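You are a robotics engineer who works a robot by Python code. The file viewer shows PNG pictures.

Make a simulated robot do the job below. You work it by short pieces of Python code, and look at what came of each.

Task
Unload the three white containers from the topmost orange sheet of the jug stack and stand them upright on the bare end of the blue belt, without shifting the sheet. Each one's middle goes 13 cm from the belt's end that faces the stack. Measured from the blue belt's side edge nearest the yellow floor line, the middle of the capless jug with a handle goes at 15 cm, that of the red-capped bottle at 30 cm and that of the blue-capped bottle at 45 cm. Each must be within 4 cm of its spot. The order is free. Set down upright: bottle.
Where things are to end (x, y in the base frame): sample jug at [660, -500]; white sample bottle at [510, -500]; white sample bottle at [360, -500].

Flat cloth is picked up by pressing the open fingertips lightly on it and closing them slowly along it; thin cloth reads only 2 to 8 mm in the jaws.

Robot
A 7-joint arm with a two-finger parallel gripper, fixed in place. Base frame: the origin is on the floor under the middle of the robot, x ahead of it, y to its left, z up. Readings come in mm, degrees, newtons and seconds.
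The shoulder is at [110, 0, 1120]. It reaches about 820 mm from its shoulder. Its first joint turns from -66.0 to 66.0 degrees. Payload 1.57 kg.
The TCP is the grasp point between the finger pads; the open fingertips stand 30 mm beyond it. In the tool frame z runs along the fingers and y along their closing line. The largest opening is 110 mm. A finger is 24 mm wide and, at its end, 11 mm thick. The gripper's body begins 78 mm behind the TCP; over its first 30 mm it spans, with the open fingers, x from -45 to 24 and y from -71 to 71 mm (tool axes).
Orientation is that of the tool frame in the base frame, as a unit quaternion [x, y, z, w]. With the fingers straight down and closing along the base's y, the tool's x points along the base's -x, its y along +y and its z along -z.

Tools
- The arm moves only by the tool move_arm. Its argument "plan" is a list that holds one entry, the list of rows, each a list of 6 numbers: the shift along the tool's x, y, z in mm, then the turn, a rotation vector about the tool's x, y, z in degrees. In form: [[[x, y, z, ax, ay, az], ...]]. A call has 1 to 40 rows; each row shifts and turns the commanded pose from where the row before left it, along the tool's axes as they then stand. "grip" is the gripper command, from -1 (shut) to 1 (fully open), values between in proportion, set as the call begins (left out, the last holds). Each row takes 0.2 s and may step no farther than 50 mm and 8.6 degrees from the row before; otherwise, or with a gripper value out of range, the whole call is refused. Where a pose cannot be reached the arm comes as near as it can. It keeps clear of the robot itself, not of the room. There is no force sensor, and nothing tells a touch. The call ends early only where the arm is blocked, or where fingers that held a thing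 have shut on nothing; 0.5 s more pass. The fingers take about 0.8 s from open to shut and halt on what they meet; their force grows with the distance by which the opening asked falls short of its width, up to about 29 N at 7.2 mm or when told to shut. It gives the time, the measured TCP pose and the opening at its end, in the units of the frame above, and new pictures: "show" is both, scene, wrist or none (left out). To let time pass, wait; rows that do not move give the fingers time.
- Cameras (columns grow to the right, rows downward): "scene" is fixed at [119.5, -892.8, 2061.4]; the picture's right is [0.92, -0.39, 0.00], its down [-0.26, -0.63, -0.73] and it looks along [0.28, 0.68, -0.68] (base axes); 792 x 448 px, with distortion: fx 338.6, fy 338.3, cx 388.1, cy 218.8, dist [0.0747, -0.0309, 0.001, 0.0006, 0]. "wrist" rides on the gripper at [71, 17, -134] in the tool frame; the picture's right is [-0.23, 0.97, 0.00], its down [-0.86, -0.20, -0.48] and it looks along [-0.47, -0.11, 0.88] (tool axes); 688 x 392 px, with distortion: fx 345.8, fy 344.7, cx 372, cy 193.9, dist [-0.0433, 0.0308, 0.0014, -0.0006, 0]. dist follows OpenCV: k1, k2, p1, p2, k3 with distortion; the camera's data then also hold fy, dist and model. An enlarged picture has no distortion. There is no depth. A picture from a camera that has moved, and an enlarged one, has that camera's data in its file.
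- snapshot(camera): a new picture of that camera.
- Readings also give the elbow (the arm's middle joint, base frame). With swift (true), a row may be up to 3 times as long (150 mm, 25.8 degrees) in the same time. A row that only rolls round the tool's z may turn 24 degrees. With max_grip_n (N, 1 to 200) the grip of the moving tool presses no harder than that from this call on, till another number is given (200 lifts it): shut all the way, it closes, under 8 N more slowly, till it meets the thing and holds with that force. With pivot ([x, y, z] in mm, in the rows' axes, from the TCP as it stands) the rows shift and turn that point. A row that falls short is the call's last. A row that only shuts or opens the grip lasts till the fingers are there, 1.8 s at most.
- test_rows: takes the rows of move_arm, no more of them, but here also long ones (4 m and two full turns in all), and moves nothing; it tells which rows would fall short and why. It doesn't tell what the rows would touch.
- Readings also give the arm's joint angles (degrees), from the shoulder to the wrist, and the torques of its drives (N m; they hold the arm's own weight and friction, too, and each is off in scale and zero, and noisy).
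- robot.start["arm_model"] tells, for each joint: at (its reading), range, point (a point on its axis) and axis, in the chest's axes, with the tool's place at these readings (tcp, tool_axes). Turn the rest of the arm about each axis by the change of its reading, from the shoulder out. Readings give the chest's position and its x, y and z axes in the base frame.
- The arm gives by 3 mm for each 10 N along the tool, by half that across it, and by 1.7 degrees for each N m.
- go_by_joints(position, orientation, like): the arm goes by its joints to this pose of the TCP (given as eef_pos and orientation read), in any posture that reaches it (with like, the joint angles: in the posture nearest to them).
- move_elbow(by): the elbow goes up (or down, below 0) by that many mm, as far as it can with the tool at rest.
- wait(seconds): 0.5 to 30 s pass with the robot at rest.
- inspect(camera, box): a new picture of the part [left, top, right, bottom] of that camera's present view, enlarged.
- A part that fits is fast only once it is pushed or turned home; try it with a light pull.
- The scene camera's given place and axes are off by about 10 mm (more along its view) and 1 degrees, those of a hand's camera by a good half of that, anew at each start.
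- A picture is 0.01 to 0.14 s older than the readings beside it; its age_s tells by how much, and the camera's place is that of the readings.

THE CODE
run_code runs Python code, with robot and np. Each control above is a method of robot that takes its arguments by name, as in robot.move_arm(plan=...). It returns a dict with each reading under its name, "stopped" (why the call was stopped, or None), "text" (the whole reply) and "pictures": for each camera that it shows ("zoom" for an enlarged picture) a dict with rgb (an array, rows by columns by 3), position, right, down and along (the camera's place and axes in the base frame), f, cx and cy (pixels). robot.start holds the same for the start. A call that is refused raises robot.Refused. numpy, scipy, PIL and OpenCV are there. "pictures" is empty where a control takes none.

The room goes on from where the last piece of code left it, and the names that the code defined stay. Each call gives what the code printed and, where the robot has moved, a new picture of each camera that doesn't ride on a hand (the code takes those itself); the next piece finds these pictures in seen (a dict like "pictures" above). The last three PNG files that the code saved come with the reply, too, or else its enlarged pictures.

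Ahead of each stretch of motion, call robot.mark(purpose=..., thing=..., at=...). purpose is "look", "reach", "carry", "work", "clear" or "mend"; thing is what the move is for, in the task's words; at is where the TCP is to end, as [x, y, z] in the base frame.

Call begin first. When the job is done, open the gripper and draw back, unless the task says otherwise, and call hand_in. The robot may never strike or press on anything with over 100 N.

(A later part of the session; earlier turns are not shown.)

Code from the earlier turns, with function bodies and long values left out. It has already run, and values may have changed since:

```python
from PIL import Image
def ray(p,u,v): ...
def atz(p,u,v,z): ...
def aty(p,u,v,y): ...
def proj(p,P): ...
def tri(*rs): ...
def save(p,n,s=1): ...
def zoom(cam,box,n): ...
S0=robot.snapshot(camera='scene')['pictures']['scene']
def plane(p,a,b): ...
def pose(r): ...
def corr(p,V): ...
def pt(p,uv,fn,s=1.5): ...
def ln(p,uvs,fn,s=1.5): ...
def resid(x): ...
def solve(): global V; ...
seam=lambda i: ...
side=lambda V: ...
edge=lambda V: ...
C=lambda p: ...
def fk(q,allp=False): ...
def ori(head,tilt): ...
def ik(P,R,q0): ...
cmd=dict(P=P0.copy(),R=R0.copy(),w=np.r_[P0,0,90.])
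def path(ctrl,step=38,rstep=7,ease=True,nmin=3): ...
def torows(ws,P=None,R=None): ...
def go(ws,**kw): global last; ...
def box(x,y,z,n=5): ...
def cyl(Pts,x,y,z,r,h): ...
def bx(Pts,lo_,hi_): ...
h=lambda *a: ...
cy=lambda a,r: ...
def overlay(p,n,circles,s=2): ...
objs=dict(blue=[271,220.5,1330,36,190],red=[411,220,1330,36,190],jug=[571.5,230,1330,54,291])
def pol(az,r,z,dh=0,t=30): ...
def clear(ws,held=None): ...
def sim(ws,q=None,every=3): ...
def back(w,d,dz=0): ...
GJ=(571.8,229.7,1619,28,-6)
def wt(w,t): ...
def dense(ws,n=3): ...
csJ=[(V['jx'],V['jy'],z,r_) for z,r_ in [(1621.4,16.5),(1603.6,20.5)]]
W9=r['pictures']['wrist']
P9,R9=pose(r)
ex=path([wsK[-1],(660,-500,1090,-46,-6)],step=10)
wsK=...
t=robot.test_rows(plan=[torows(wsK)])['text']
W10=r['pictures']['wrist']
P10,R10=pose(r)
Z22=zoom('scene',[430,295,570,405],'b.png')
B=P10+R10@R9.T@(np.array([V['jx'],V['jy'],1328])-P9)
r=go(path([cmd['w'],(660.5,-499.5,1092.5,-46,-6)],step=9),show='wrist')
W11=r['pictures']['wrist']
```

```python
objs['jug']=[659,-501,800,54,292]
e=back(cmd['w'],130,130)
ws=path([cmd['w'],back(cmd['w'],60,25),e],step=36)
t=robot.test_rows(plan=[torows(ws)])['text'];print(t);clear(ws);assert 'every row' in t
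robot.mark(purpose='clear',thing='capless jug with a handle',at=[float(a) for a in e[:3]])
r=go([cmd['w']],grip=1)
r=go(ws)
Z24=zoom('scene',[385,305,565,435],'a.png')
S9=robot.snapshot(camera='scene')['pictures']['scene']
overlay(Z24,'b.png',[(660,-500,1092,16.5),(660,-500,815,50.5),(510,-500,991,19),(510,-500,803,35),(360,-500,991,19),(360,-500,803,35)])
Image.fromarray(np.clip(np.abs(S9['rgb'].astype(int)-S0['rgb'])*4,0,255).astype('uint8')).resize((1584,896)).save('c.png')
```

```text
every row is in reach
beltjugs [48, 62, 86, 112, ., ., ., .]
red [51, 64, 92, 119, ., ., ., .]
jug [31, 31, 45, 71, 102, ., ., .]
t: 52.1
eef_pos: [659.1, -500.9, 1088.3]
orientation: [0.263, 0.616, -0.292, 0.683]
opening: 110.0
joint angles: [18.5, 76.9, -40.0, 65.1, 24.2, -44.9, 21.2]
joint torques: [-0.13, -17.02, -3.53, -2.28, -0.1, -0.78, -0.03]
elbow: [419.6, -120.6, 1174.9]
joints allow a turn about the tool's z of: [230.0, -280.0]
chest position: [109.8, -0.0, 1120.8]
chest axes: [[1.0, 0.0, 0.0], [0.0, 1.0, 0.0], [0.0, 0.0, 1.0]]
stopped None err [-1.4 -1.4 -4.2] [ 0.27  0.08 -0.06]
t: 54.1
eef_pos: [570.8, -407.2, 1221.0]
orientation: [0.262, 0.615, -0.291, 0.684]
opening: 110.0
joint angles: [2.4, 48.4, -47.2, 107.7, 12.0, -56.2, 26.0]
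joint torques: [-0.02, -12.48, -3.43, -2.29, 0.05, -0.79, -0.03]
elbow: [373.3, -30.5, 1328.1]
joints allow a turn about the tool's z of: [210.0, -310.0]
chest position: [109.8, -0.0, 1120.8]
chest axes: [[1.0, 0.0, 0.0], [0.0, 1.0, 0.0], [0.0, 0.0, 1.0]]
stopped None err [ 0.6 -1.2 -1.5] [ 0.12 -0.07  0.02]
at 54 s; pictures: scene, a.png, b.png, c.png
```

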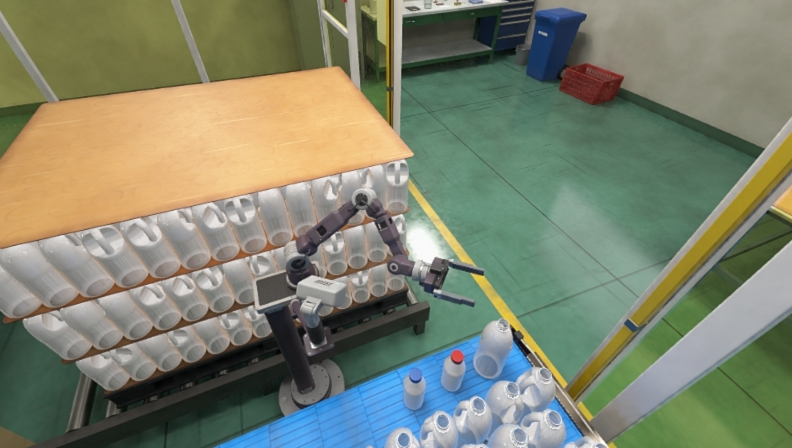

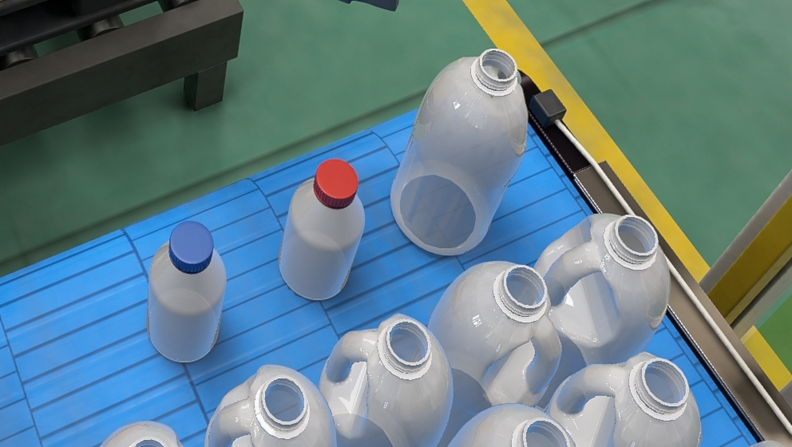

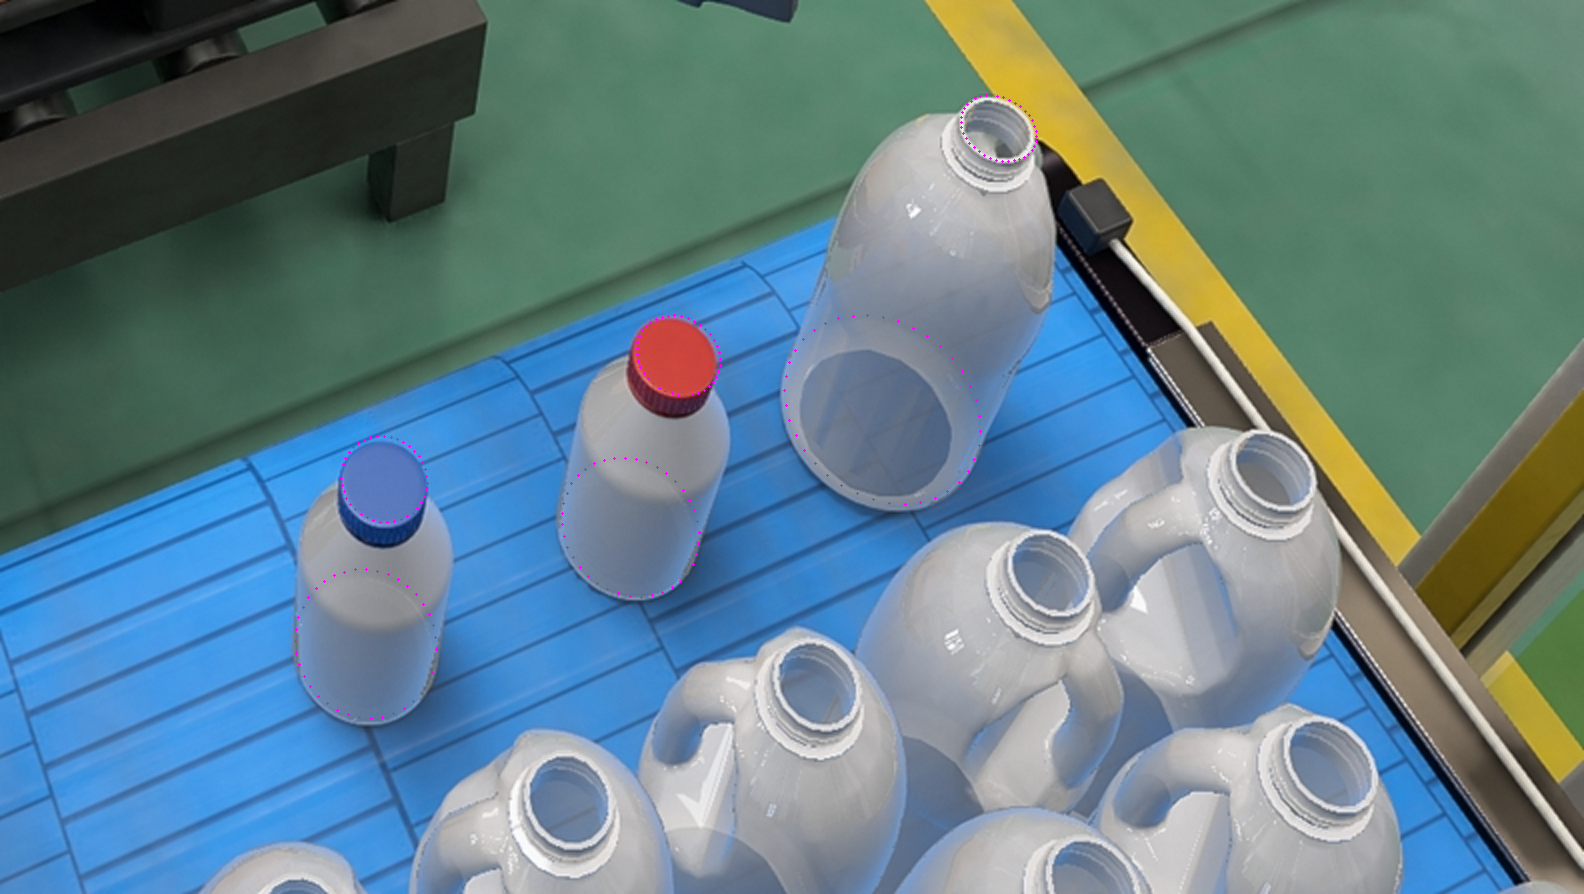

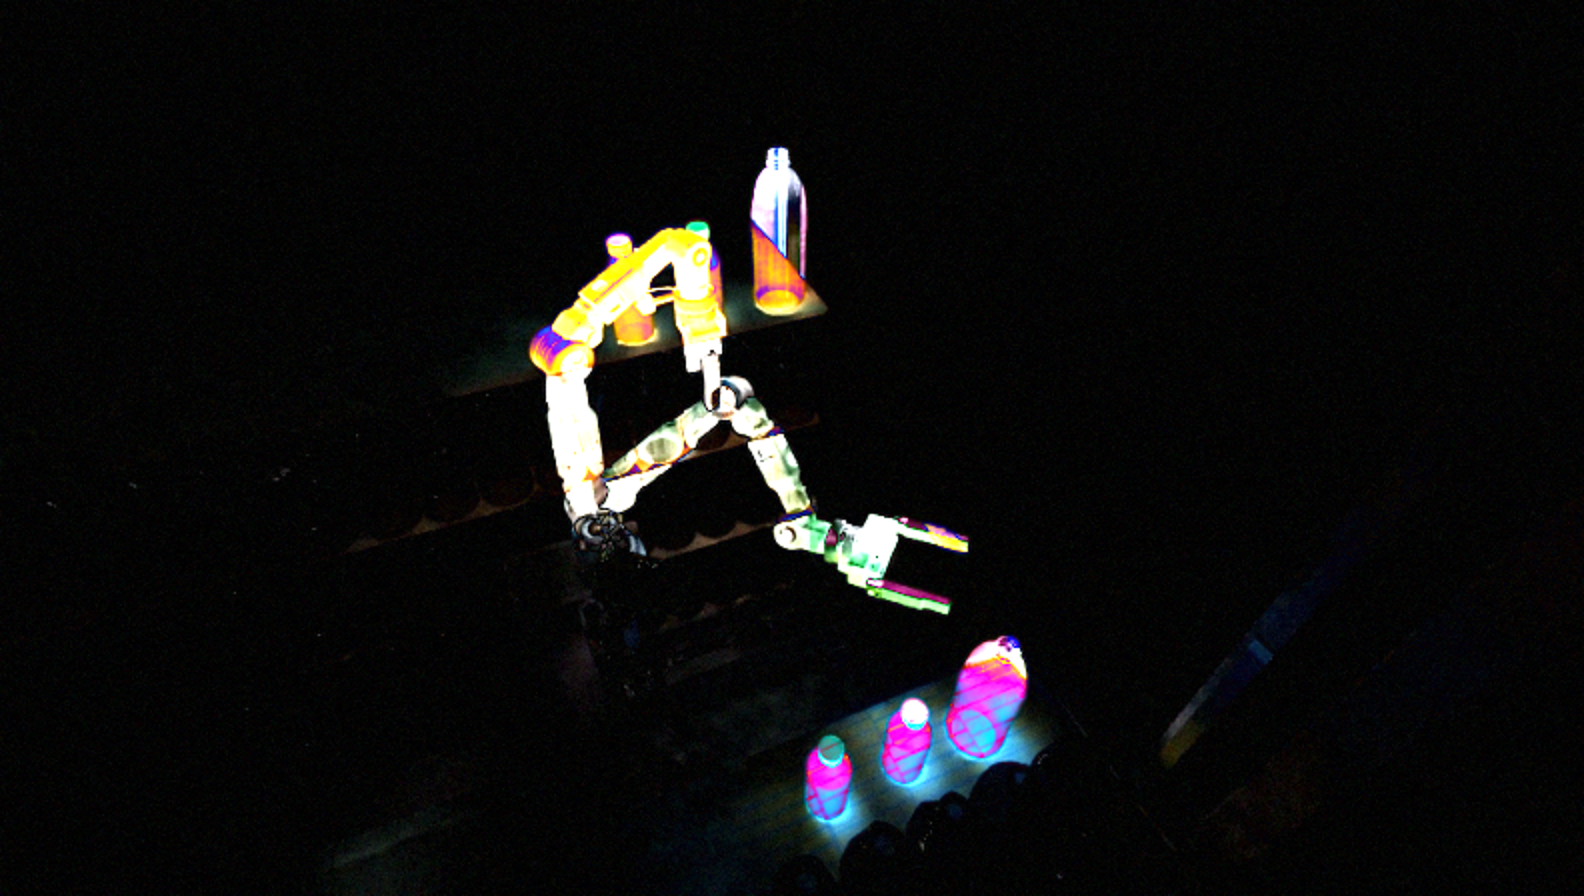

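Request:
hand_in()

```text
Handed in.
```

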